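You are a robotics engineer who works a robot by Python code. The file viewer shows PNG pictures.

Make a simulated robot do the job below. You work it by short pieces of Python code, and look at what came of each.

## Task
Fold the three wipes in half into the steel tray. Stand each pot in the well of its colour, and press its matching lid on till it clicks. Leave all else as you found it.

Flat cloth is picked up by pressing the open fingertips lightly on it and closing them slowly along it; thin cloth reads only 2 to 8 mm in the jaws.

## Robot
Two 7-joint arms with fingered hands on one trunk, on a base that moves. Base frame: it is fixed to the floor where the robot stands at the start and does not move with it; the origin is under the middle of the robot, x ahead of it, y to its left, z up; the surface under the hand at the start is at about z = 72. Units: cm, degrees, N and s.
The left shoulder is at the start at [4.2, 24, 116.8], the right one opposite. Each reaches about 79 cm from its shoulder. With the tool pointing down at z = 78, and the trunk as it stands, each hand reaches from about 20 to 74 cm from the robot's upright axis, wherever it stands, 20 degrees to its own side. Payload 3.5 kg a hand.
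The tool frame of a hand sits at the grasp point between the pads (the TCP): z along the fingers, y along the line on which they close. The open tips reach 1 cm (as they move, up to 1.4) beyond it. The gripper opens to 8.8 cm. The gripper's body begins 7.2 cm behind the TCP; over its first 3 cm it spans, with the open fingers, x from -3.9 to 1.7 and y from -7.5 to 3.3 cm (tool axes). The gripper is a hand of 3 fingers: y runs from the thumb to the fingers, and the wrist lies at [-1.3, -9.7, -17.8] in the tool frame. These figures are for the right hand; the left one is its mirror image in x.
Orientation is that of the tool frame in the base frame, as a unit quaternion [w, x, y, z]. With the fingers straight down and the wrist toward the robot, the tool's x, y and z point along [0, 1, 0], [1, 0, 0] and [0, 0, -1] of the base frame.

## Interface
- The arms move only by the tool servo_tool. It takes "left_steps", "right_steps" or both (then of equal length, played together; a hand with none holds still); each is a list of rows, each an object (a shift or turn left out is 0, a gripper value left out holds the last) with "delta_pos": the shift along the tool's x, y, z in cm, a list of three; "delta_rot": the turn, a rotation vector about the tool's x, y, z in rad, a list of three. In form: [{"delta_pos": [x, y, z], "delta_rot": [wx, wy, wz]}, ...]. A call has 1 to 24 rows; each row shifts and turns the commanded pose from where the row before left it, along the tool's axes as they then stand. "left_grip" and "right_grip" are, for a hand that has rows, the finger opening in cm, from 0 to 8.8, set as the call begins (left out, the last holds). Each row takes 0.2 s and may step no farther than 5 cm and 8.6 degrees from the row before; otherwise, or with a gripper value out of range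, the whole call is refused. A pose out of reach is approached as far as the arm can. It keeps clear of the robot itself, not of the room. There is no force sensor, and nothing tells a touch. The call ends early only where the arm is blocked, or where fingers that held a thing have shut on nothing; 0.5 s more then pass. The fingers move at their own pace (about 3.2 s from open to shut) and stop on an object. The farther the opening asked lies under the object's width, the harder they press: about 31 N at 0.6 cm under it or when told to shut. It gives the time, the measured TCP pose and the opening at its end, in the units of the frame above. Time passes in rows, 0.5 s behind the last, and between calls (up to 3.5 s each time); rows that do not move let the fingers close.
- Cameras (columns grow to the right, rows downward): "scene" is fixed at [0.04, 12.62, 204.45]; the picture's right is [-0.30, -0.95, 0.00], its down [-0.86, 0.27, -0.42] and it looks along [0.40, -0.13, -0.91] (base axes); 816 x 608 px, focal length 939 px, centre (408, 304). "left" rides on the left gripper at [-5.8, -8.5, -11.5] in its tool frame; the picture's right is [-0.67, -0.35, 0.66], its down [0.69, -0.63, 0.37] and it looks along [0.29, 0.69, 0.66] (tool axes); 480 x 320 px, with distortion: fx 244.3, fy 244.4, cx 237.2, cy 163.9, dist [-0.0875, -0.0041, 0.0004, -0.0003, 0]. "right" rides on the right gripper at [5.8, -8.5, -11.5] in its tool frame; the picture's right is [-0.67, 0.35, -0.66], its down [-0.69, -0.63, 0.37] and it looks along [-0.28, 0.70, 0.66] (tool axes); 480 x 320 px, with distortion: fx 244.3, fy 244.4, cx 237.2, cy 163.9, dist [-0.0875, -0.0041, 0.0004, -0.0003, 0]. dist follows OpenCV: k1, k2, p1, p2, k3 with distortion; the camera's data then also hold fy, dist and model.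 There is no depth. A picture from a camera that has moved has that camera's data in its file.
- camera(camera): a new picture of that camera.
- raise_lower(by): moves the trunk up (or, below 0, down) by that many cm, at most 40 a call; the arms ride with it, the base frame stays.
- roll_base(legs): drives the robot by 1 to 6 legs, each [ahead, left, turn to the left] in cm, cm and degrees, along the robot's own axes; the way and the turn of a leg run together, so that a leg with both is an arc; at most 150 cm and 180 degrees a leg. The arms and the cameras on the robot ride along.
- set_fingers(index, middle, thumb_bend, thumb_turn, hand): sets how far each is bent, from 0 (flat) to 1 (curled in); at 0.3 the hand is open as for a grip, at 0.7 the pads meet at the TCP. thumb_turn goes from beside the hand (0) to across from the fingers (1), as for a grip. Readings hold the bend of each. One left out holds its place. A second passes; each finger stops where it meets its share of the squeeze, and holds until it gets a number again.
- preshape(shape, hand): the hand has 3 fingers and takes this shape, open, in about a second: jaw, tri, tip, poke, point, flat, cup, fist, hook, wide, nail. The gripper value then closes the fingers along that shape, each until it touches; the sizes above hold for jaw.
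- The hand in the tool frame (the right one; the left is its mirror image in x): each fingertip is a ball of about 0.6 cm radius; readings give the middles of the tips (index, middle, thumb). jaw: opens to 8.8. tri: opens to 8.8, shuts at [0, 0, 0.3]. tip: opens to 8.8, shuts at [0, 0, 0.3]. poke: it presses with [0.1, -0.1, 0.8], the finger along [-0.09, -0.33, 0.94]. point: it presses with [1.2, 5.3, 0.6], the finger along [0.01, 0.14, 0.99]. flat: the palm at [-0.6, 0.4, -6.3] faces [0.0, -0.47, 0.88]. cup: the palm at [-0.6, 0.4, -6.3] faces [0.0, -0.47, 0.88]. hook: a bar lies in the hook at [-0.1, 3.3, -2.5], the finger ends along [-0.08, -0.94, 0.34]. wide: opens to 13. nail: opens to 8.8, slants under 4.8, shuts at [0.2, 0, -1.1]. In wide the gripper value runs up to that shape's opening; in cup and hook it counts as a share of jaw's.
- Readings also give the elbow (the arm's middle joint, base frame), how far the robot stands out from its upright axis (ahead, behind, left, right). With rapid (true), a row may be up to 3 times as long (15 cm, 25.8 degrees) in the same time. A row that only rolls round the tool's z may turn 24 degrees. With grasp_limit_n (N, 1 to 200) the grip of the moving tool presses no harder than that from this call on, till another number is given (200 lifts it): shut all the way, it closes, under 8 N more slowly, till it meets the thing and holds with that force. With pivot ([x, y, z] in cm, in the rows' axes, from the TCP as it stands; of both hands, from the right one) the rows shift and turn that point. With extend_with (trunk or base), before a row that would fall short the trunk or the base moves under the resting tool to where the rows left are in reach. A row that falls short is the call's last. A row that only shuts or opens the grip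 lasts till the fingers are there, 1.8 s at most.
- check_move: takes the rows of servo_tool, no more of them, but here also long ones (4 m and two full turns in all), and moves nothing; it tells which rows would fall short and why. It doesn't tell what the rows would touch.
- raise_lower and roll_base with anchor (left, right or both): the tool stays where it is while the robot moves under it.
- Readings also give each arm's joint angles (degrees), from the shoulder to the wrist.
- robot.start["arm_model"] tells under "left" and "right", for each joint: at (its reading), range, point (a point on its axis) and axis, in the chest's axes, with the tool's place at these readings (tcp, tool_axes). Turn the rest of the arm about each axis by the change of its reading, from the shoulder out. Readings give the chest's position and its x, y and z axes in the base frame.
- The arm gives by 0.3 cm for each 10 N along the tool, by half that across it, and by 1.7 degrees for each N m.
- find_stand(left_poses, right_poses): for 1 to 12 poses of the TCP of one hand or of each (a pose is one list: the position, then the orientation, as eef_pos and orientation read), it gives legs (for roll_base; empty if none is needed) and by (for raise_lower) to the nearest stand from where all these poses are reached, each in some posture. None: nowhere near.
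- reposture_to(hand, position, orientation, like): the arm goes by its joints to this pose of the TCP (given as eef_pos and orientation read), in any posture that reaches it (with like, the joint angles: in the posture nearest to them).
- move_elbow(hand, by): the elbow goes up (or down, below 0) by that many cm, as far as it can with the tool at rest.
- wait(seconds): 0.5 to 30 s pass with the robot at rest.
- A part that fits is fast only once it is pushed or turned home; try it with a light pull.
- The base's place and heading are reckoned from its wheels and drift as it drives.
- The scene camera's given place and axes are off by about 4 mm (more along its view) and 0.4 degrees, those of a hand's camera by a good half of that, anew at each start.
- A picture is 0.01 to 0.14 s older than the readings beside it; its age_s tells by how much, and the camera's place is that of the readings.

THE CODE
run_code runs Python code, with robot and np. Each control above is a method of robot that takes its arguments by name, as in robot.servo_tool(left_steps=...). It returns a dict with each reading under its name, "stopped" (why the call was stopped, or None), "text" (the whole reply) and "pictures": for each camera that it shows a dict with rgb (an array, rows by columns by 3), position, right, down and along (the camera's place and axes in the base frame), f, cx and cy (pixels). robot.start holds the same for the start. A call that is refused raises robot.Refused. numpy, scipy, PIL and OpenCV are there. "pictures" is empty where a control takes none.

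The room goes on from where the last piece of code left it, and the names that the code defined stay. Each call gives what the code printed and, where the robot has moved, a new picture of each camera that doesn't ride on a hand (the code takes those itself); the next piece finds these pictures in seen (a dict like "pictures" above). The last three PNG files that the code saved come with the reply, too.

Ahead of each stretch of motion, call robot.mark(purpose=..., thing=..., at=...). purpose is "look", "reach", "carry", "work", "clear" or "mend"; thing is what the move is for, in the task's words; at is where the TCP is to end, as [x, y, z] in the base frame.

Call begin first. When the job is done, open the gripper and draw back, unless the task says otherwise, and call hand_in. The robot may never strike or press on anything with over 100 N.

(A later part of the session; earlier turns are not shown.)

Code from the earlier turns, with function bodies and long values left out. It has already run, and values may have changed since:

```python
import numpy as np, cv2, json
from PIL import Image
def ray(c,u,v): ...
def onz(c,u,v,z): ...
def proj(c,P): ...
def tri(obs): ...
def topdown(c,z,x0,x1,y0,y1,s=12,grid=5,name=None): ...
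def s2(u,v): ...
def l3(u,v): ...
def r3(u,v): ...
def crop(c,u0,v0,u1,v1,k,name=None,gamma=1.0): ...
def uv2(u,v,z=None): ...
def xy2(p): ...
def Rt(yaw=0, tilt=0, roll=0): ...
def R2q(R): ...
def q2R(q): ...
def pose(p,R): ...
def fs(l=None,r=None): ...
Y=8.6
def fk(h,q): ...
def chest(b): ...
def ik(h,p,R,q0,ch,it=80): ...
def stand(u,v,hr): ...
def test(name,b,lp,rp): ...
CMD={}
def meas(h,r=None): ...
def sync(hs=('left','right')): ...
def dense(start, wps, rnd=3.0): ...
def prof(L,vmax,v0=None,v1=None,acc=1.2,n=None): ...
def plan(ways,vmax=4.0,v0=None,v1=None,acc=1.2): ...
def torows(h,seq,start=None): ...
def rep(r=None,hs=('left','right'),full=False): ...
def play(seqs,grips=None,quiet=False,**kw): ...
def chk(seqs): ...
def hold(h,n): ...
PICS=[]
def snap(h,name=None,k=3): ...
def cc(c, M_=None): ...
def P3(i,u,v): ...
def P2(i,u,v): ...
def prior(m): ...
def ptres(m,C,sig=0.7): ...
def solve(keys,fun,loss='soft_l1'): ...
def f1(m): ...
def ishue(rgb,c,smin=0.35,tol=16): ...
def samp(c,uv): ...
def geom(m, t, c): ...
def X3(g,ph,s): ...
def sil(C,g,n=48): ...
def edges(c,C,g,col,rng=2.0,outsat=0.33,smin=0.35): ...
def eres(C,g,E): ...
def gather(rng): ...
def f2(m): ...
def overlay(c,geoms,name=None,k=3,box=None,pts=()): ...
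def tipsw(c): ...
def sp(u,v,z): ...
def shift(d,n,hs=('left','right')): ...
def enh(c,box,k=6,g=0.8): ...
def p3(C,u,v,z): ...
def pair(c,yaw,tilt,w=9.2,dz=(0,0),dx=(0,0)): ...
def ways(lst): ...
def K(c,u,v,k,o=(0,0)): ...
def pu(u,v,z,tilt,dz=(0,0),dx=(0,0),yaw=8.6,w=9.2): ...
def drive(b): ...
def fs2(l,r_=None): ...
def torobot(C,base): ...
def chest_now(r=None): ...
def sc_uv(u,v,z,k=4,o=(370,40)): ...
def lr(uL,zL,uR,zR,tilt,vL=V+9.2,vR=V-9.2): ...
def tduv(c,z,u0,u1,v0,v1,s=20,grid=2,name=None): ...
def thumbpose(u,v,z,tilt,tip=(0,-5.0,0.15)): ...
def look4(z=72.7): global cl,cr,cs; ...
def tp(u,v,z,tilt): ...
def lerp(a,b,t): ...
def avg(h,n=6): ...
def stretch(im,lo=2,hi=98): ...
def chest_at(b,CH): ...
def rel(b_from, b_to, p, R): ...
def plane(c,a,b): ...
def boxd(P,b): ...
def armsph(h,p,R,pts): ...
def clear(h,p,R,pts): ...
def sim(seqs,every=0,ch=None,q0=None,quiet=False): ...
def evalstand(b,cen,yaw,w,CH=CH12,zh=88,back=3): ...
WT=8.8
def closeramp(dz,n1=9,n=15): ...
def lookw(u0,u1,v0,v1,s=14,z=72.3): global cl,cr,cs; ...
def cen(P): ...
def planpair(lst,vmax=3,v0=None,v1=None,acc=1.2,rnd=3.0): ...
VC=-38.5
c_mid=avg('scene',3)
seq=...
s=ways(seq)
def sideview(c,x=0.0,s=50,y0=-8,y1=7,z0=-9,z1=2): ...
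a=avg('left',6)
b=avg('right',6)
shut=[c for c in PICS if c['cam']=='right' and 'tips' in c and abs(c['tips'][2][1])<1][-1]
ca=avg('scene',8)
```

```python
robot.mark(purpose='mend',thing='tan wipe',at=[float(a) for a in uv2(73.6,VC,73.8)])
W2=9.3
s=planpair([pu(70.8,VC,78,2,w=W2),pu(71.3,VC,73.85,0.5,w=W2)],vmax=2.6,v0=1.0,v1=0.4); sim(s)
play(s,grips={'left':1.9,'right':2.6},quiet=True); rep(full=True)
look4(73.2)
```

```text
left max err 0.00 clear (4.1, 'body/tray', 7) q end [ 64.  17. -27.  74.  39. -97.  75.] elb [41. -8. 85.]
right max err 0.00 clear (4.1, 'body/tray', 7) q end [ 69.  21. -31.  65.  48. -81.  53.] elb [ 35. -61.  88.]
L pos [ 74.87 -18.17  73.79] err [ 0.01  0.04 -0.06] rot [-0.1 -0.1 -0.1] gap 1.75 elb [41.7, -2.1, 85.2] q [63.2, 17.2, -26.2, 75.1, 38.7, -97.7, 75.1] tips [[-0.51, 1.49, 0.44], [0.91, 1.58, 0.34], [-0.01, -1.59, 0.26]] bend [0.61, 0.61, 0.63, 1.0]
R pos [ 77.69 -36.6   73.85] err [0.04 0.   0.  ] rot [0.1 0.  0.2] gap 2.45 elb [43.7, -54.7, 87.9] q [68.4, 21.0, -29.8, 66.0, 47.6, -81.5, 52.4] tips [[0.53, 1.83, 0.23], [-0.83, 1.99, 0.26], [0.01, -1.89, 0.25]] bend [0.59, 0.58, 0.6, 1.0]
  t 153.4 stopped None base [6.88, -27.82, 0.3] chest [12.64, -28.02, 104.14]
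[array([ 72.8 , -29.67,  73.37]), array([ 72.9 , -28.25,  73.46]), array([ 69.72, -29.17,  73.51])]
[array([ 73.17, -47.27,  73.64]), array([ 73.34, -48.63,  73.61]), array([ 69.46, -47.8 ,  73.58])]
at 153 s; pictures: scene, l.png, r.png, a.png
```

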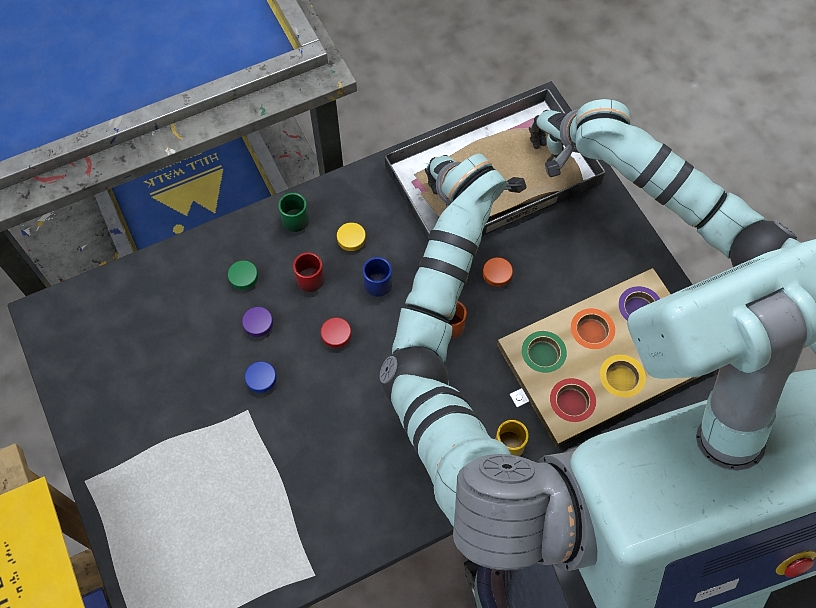

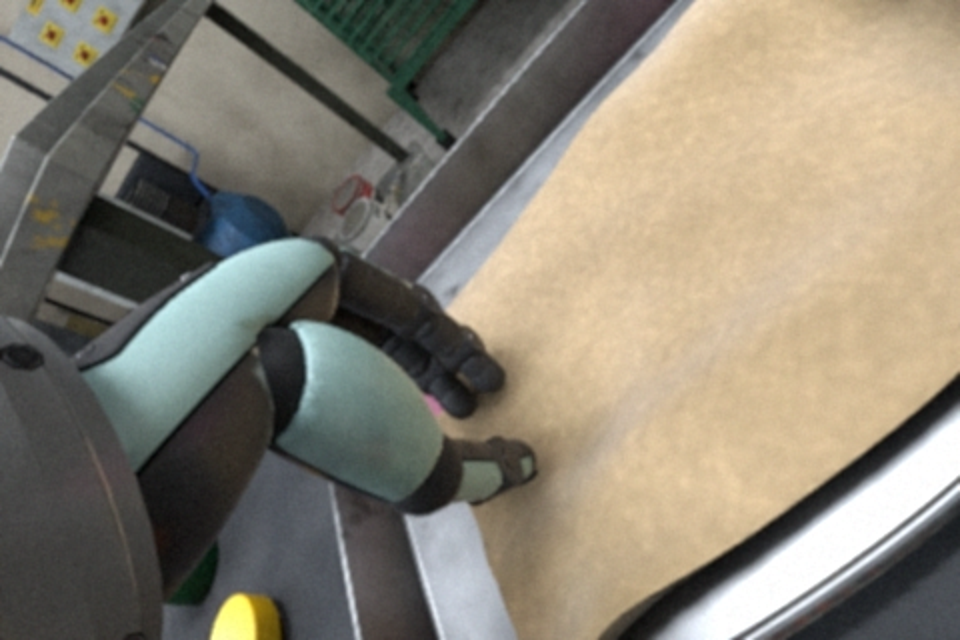

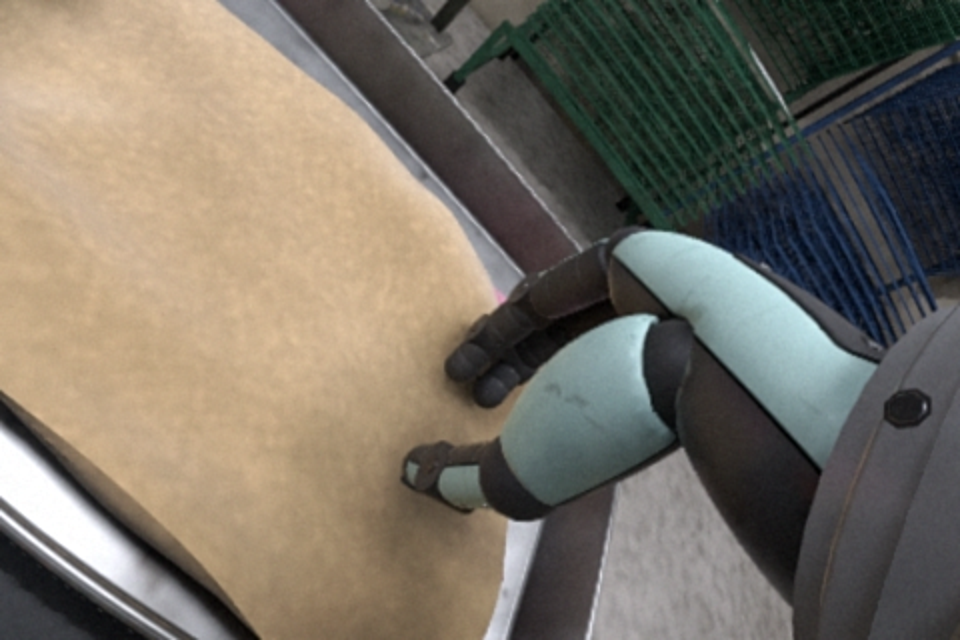

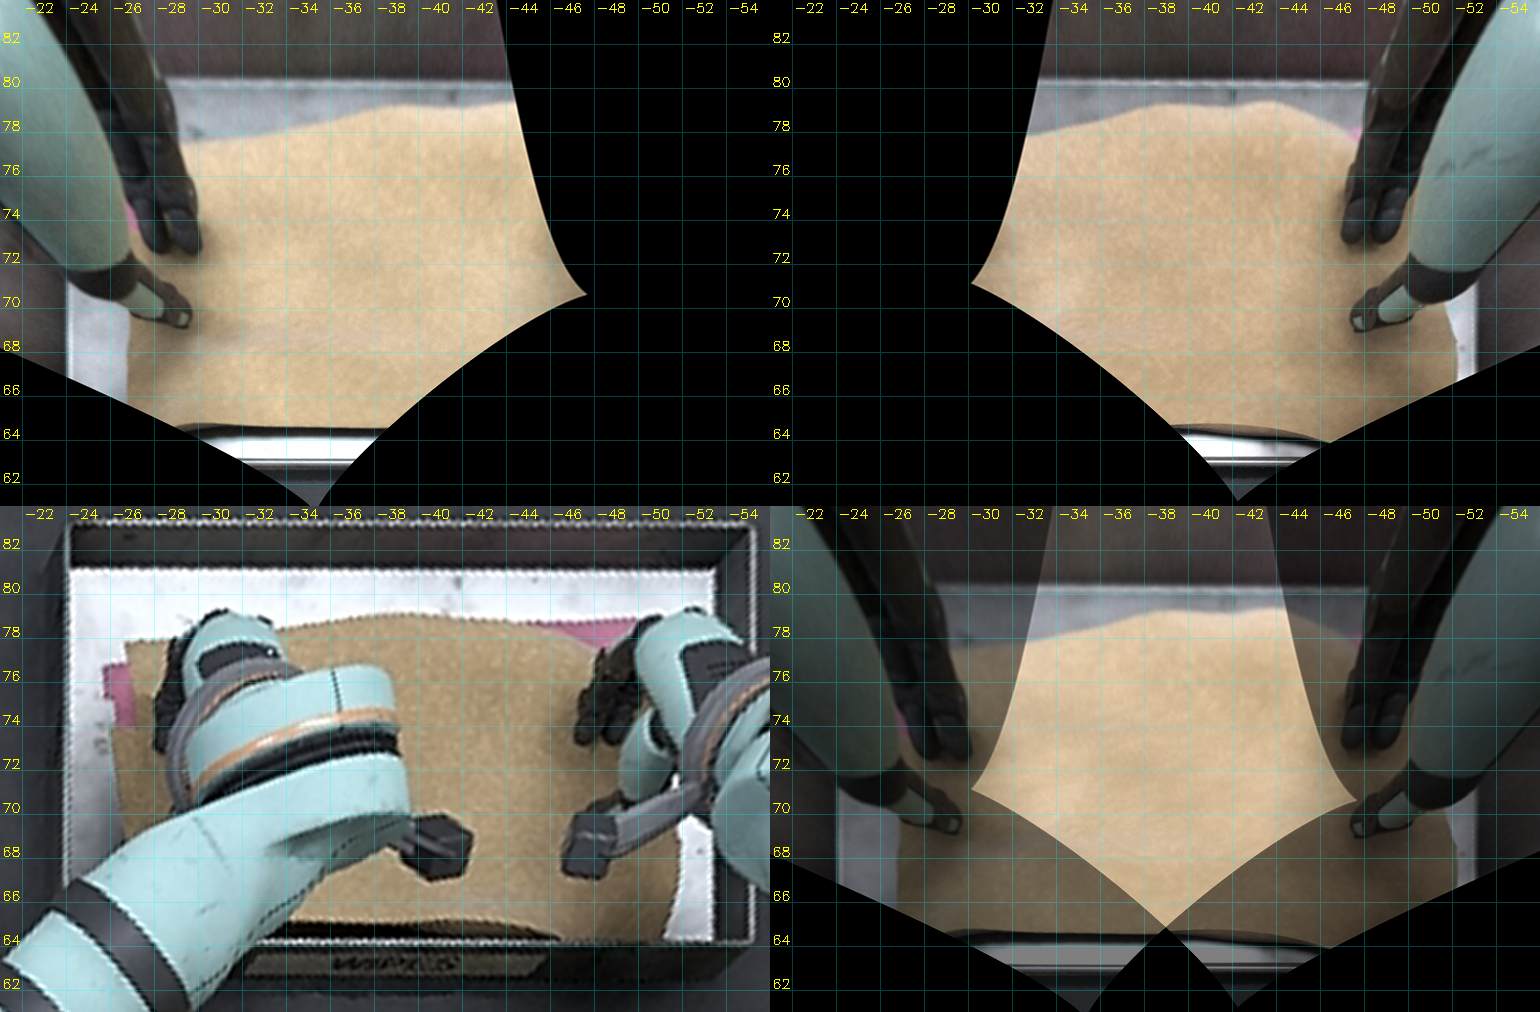

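```python
e0={'left':-0.06,'right':0.0}
def errz(h): return meas(h)[0][2]-CMD[h][0][2]
s={'left':shift([0,0,-0.25],1,['left'])['left'],'right':shift([0,0,-0.40],1,['right'])['right']}
play(s,quiet=True); rep()
print({h:round(errz(h)-e0[h],2) for h in e0})
```

```text
L pos [ 74.87 -18.14  73.7 ] err [0.01 0.07 0.1 ] rot [-0.1 -0.1 -0. ] gap 1.75 elb [41.7, -2.1, 85.2]
R pos [ 77.71 -36.58  73.64] err [0.06 0.02 0.19] rot [ 0.1 -0.1  0.2] gap 2.45 elb [43.7, -54.6, 87.9]
  t 154.1 stopped None base [6.88, -27.82, 0.3] chest [12.55, -28.01, 104.16]
{'left': np.float64(0.16), 'right': np.float64(0.19)}
at 154 s; pictures: scene
```

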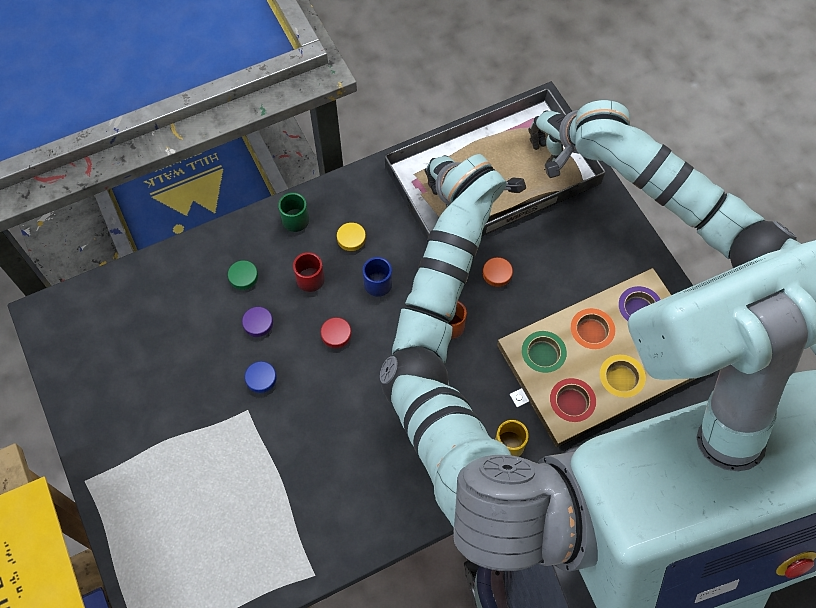

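```python
fw=uv2(1,0,0)
s={'left':shift(fw*2.2+[0,0,0.05],4,['left'])['left'],'right':shift(fw*2.4+[0,0,0.08],4,['right'])['right']}
s={h:s[h]+[s[h][-1]] for h in s}
save=dict(CMD)
for h in s: CMD[h]=s[h][-1]
s2=planpair([pu(73.5,VC,75.8,1,w=W2),pu(67.2,VC,76.2,3,w=W2)],vmax=2.2,v0=0.8,v1=0.6,rnd=1.2)
CMD.update(save)
play({h:s[h]+s2[h] for h in s})
look4(73.2)
```

```text
L pos [ 70.87 -18.78  76.2 ] err [0.06 0.04 0.  ] rot [ 0.1 -0.1  0. ] gap 1.82 elb [39.7, -1.5, 83.0]
R pos [ 73.58 -37.24  76.19] err [-0.01 -0.03 -0.01] rot [-0.1 -0.   0.1] gap 2.54 elb [41.6, -57.7, 85.8]
  t 156.9 stopped None base [6.88, -27.82, 0.3] chest [12.62, -28.03, 104.16]
[array([ 68.78, -29.68,  75.84]), array([ 68.8 , -28.28,  76.01]), array([ 65.69, -29.18,  75.85])]
[array([ 69.02, -47.29,  76.05]), array([ 69.12, -48.74,  75.93]), array([ 65.31, -47.82,  75.84])]
at 157 s; pictures: scene, l.png, r.png, a.png
```

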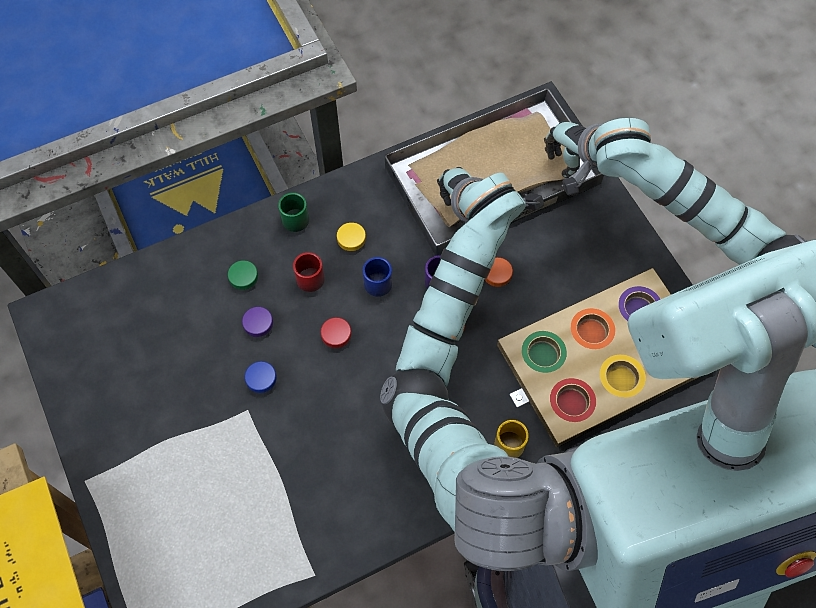

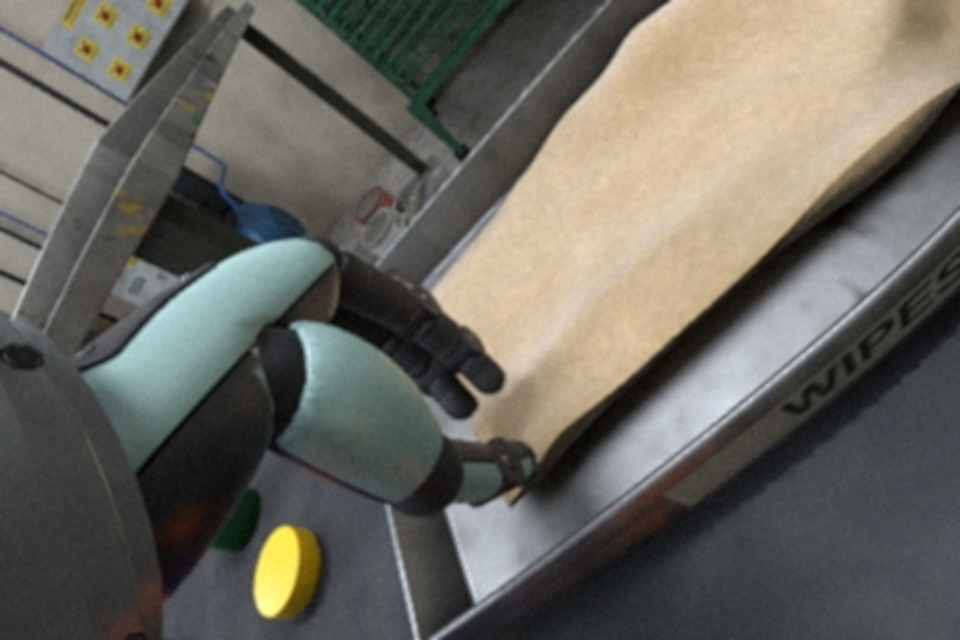

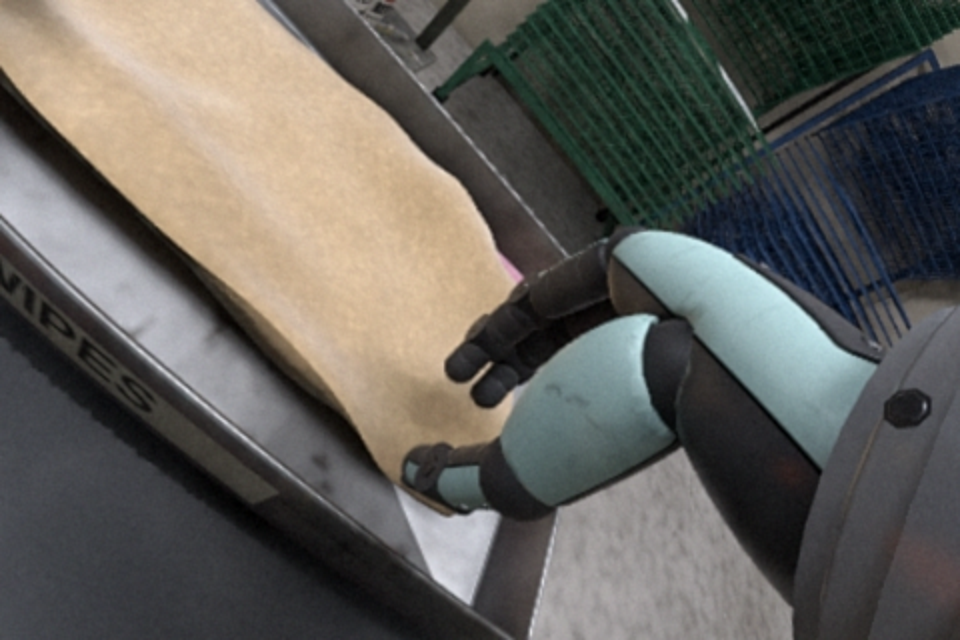

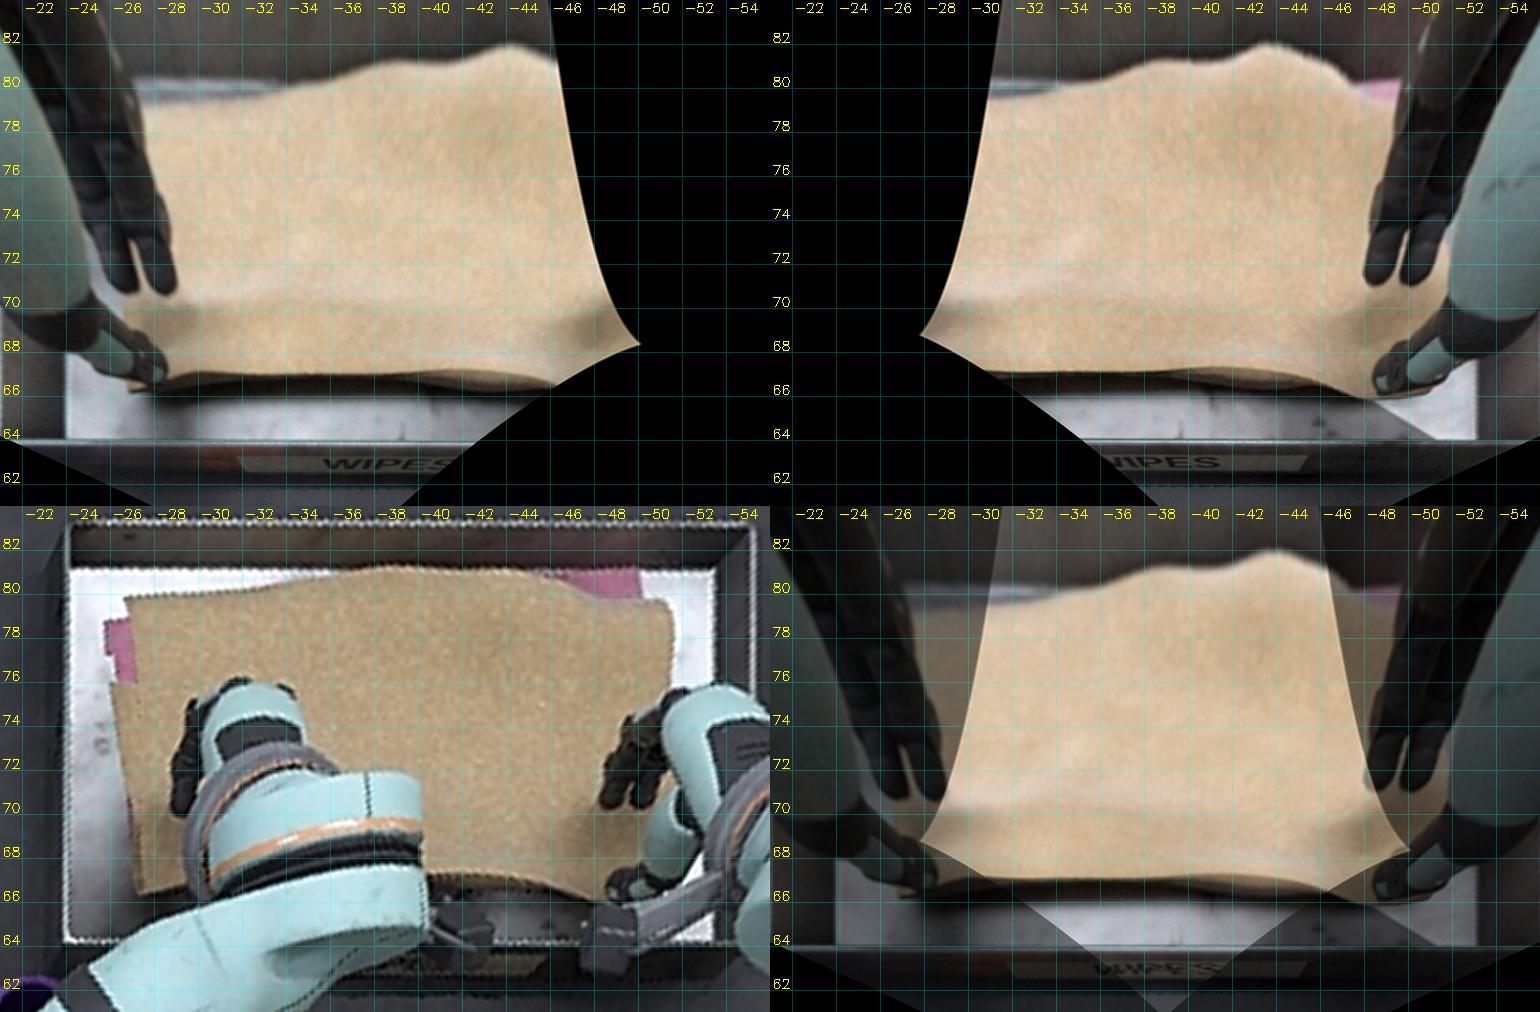

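```python
def two(uL,zL,uR,zR,tilt,vL=-29.2,vR=-47.8): return (tp(uL,vL,zL,tilt),tp(uR,vR,zR,tilt))
s=planpair([two(67.15,73.12,67.0,72.98,4)],vmax=1.4,v0=0.9,v1=0.35); sim(s); play(s,quiet=True); rep()
look4(73.0)
```

```text
left max err 0.00 clear (3.2, 'body/tray', 3) q end [  56.   18.  -29.   88.   35. -102.   81.] elb [39. -7. 82.]
right max err 0.00 clear (3.0, 'body/tray', 3) q end [ 59.  24. -31.  82.  44. -85.  60.] elb [ 32. -63.  84.]
L pos [ 70.58 -18.83  73.49] err [-0.18  0.    0.37] rot [-0.4 -0.  -0. ] gap 1.87 elb [38.8, -1.0, 82.2]
R pos [ 73.28 -37.23  73.5 ] err [-0.11  0.01  0.52] rot [ 0.  -0.1  0.2] gap 2.59 elb [40.7, -57.8, 84.7]
  t 158.0 stopped None base [6.88, -27.82, 0.3] chest [12.27, -28.03, 104.24]
[array([ 68.49, -29.69,  73.16]), array([ 68.51, -28.28,  73.32]), array([ 65.53, -29.19,  73.18])]
[array([ 68.73, -47.23,  73.4 ]), array([ 68.83, -48.68,  73.28]), array([ 65.15, -47.86,  73.19])]
at 158 s; pictures: scene, l.png, r.png, a.png
```

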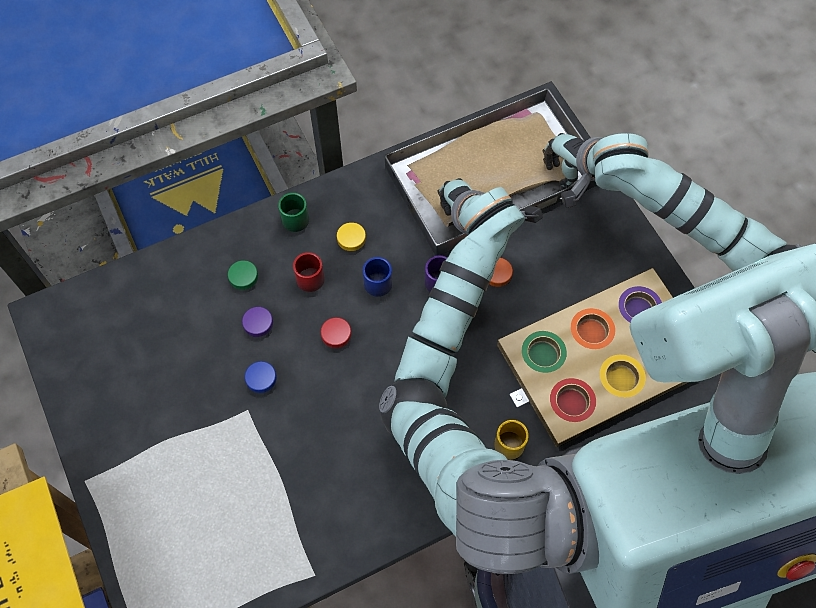

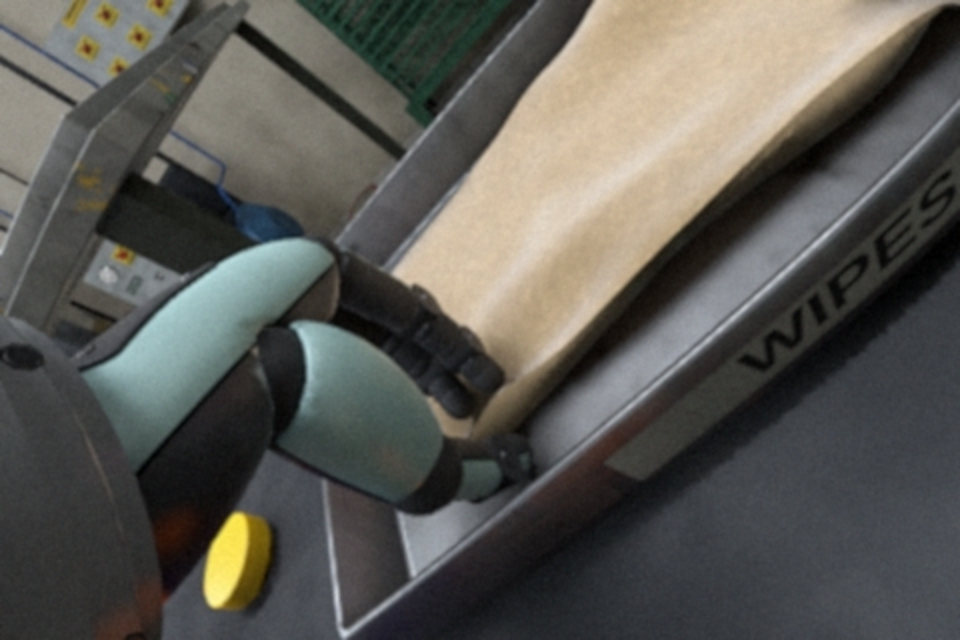

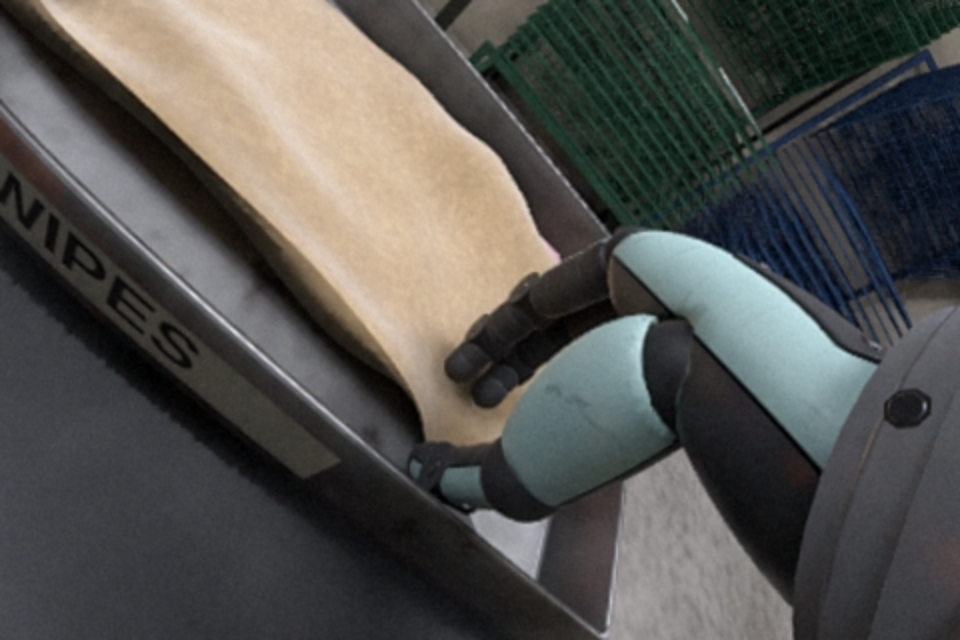

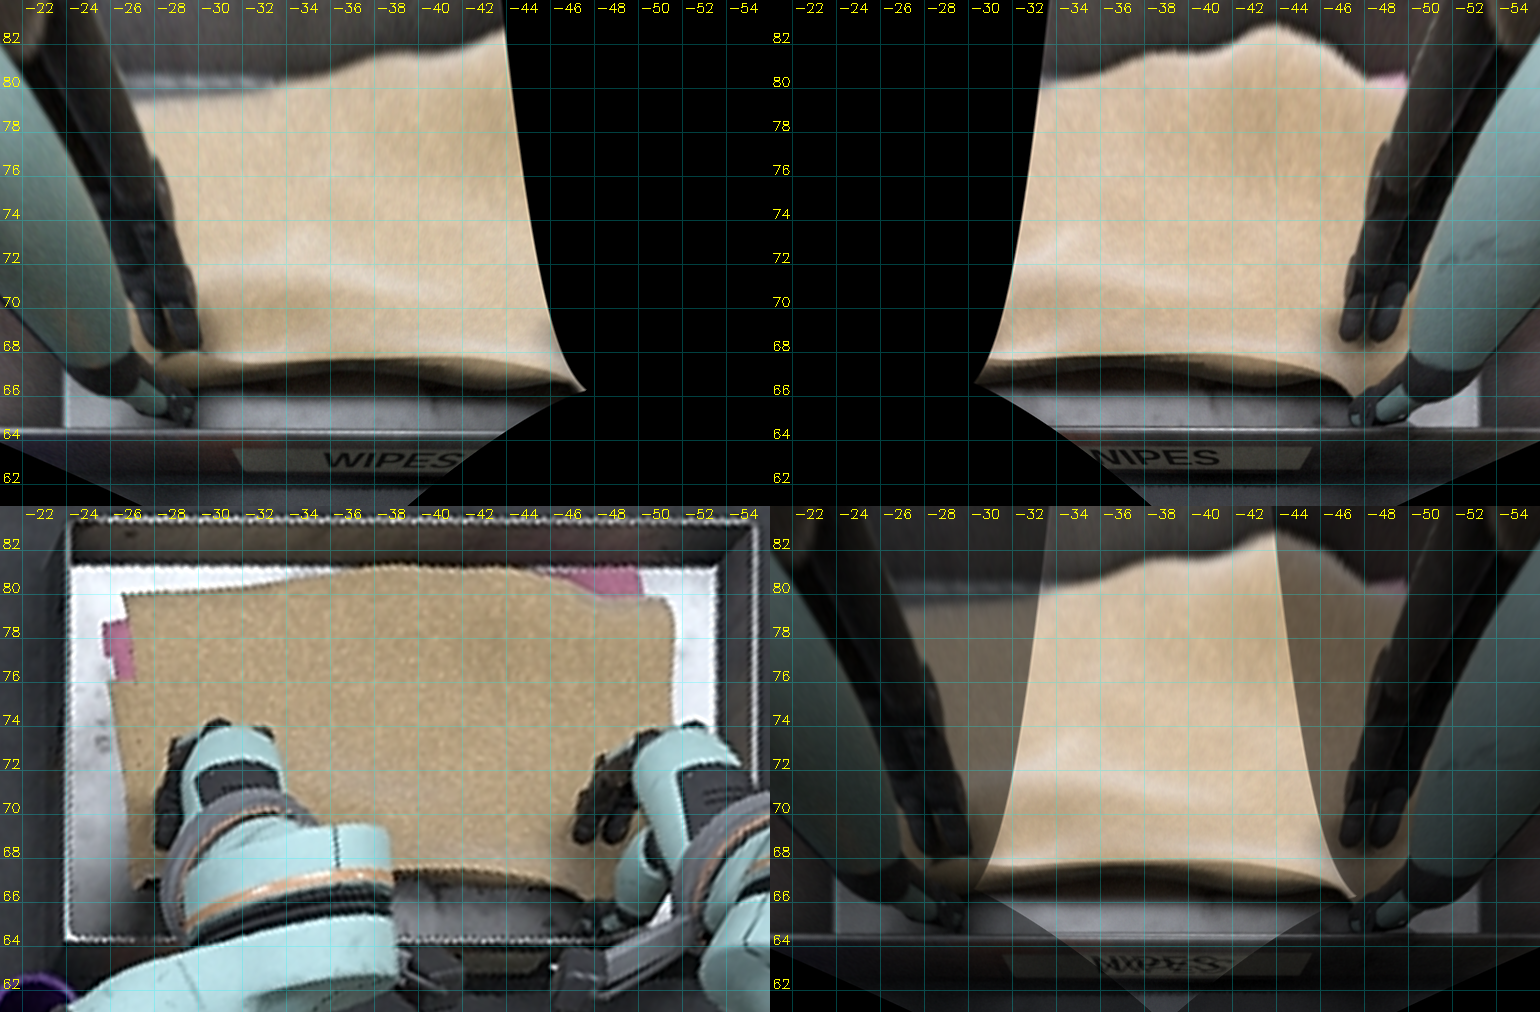

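```python
P=two(67.1,73.33,67.0,73.35,2)
s=planpair([P],vmax=0.8,v0=0.8,v1=0.8); play(s,quiet=True); rep()
play(closeramp({'left':0.03,'right':0.03},n1=4,n=6),grips={'left':0,'right':0},quiet=True); rep(full=True)
look4(73.0)
```

```text
L pos [ 70.7  -18.83  73.53] err [-0.01  0.01  0.2 ] rot [ 0.1 -0.2 -0.2] gap 1.75 elb [39.2, -1.4, 82.4]
R pos [ 73.44 -37.24  73.5 ] err [0.05 0.   0.15] rot [-0.1 -0.1  0.3] gap 2.47 elb [41.1, -57.5, 85.0]
  t 159.0 stopped None base [6.88, -27.82, 0.3] chest [12.48, -28.04, 104.16]
L pos [ 70.71 -18.86  73.72] err [-0.   -0.02  0.36] rot [ 0.1 -0.2 -0.2] gap 0.0 elb [39.2, -1.4, 82.5] q [56.4, 16.6, -26.7, 87.4, 37.3, -105.1, 80.2] tips [[-0.47, 0.18, 0.39], [1.0, 0.44, 0.49], [0.28, -0.65, 0.48]] bend [0.7, 0.7, 0.7, 1.0]
R pos [ 73.36 -37.26  73.41] err [-0.03 -0.02  0.03] rot [-0.1 -0.2  0.3] gap 0.0 elb [41.0, -57.5, 85.0] q [60.2, 24.2, -30.2, 81.8, 46.6, -87.5, 59.2] tips [[0.49, -0.35, 0.15], [-0.91, -0.37, 0.15], [-0.05, 0.89, -0.08]] bend [0.72, 0.73, 0.7, 1.0]
  t 162.0 stopped None base [6.88, -27.82, 0.3] chest [12.48, -28.04, 104.18]
[array([ 67.29, -29.69,  73.34]), array([ 67.56, -28.22,  73.25]), array([ 66.46, -28.94,  73.22])]
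[array([ 66.62, -47.32,  73.25]), array([ 66.6 , -48.72,  73.25]), array([ 67.85, -47.86,  73.52])]
at 164 s; pictures: scene, l.png, r.png, a.png
```

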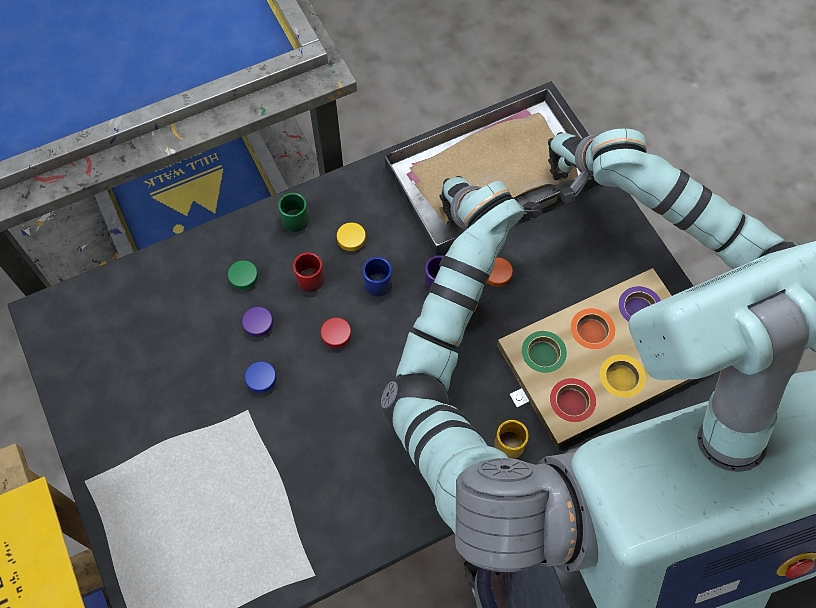

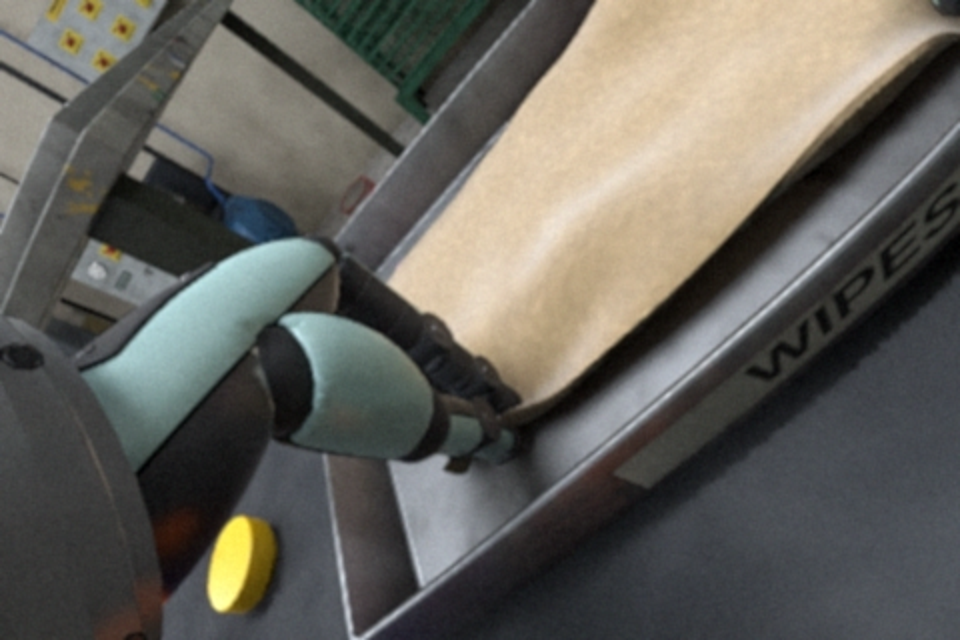

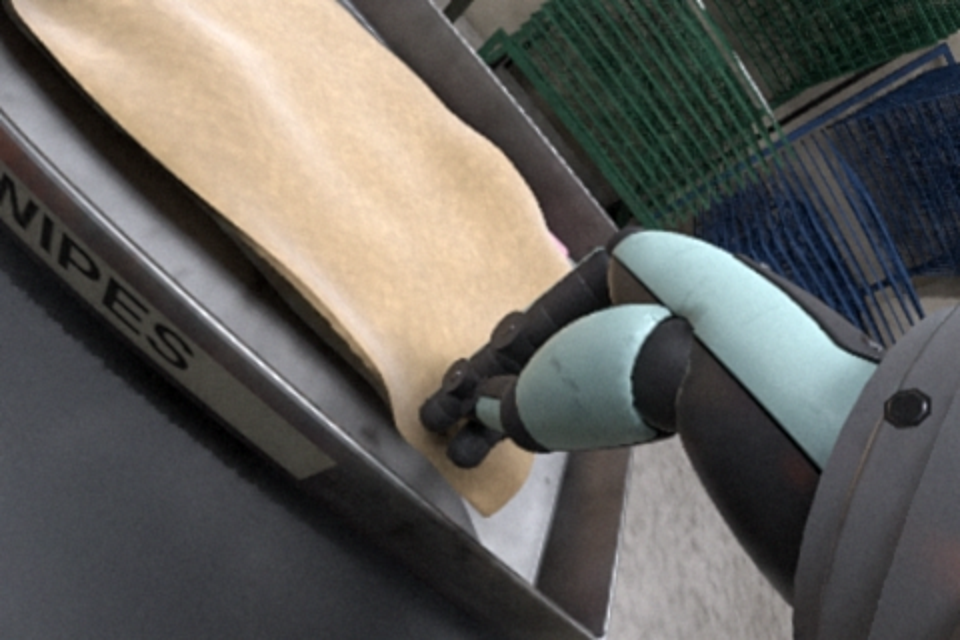

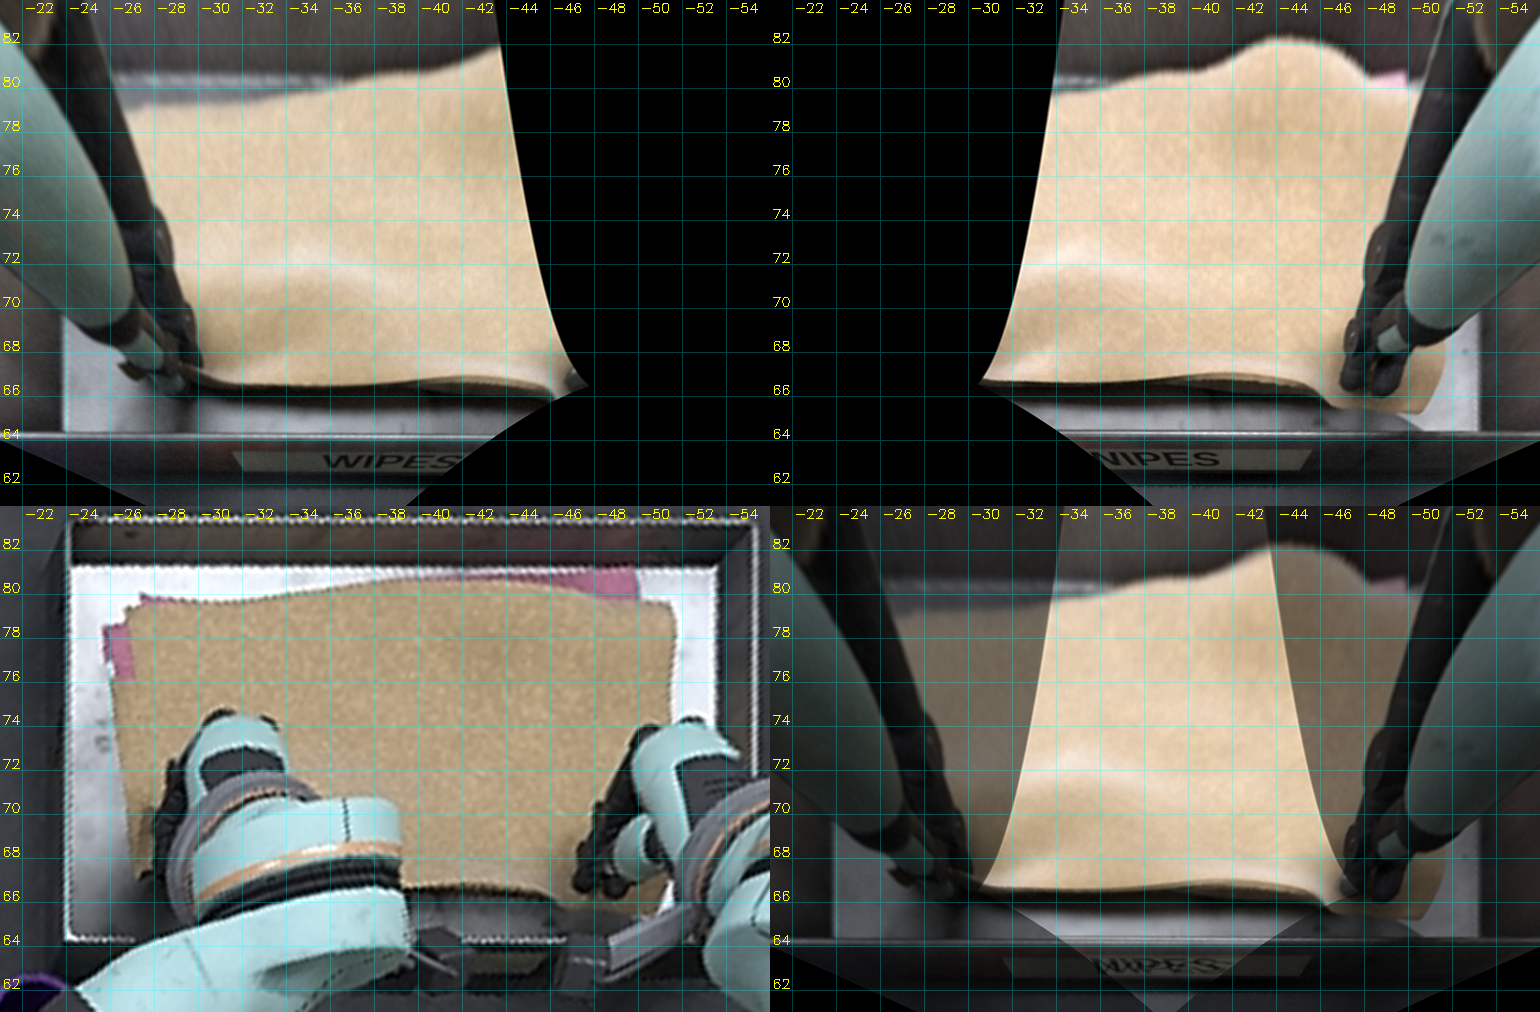

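```python
p,R=CMD['right']
s=plan({'right':[(p+[0,0,1.6],R,0.8),(uv2(67.4,-46.2,76.0),Rt(Y,0))]},vmax=1.2,v0=0.8,v1=0.5); chk(s)
sq=s['right']; play({'right':sq[:1]},quiet=True) if False else None
play({'right':sq+[sq[-1]]*1},grips={'right':2.7})
a=avg('left',6); b=avg('right',6); ca=avg('scene',6)
Image.fromarray(np.hstack([crop(a,300,0,480,130,4,gamma=0.8),crop(b,120,140,300,270,4,gamma=0.8)])).save('c.png')
crop(ca,400,110,620,260,6,'b.png',gamma=0.8)
Image.fromarray(np.hstack([tduv(c,72.7,62,82,-55,-36,s=26) for c in (a,b,ca)])).save('a.png')
```

```text
check: every row is in reach
right fingertips at the last pose, as now bent (base frame): [[73.0, -35.2, 76.0], [73.0, -36.6, 76.1], [74.5, -35.7, 76.2]]
R pos [ 73.5  -35.64  76.06] err [-0.05 -0.04  0.06] rot [ 0.1 -0.1  0.3] gap 2.38 elb [42.4, -56.0, 86.3]
  t 168.1 stopped None base [6.88, -27.82, 0.3] chest [12.48, -28.03, 104.18]
at 168 s; pictures: scene, c.png, b.png, a.png
```

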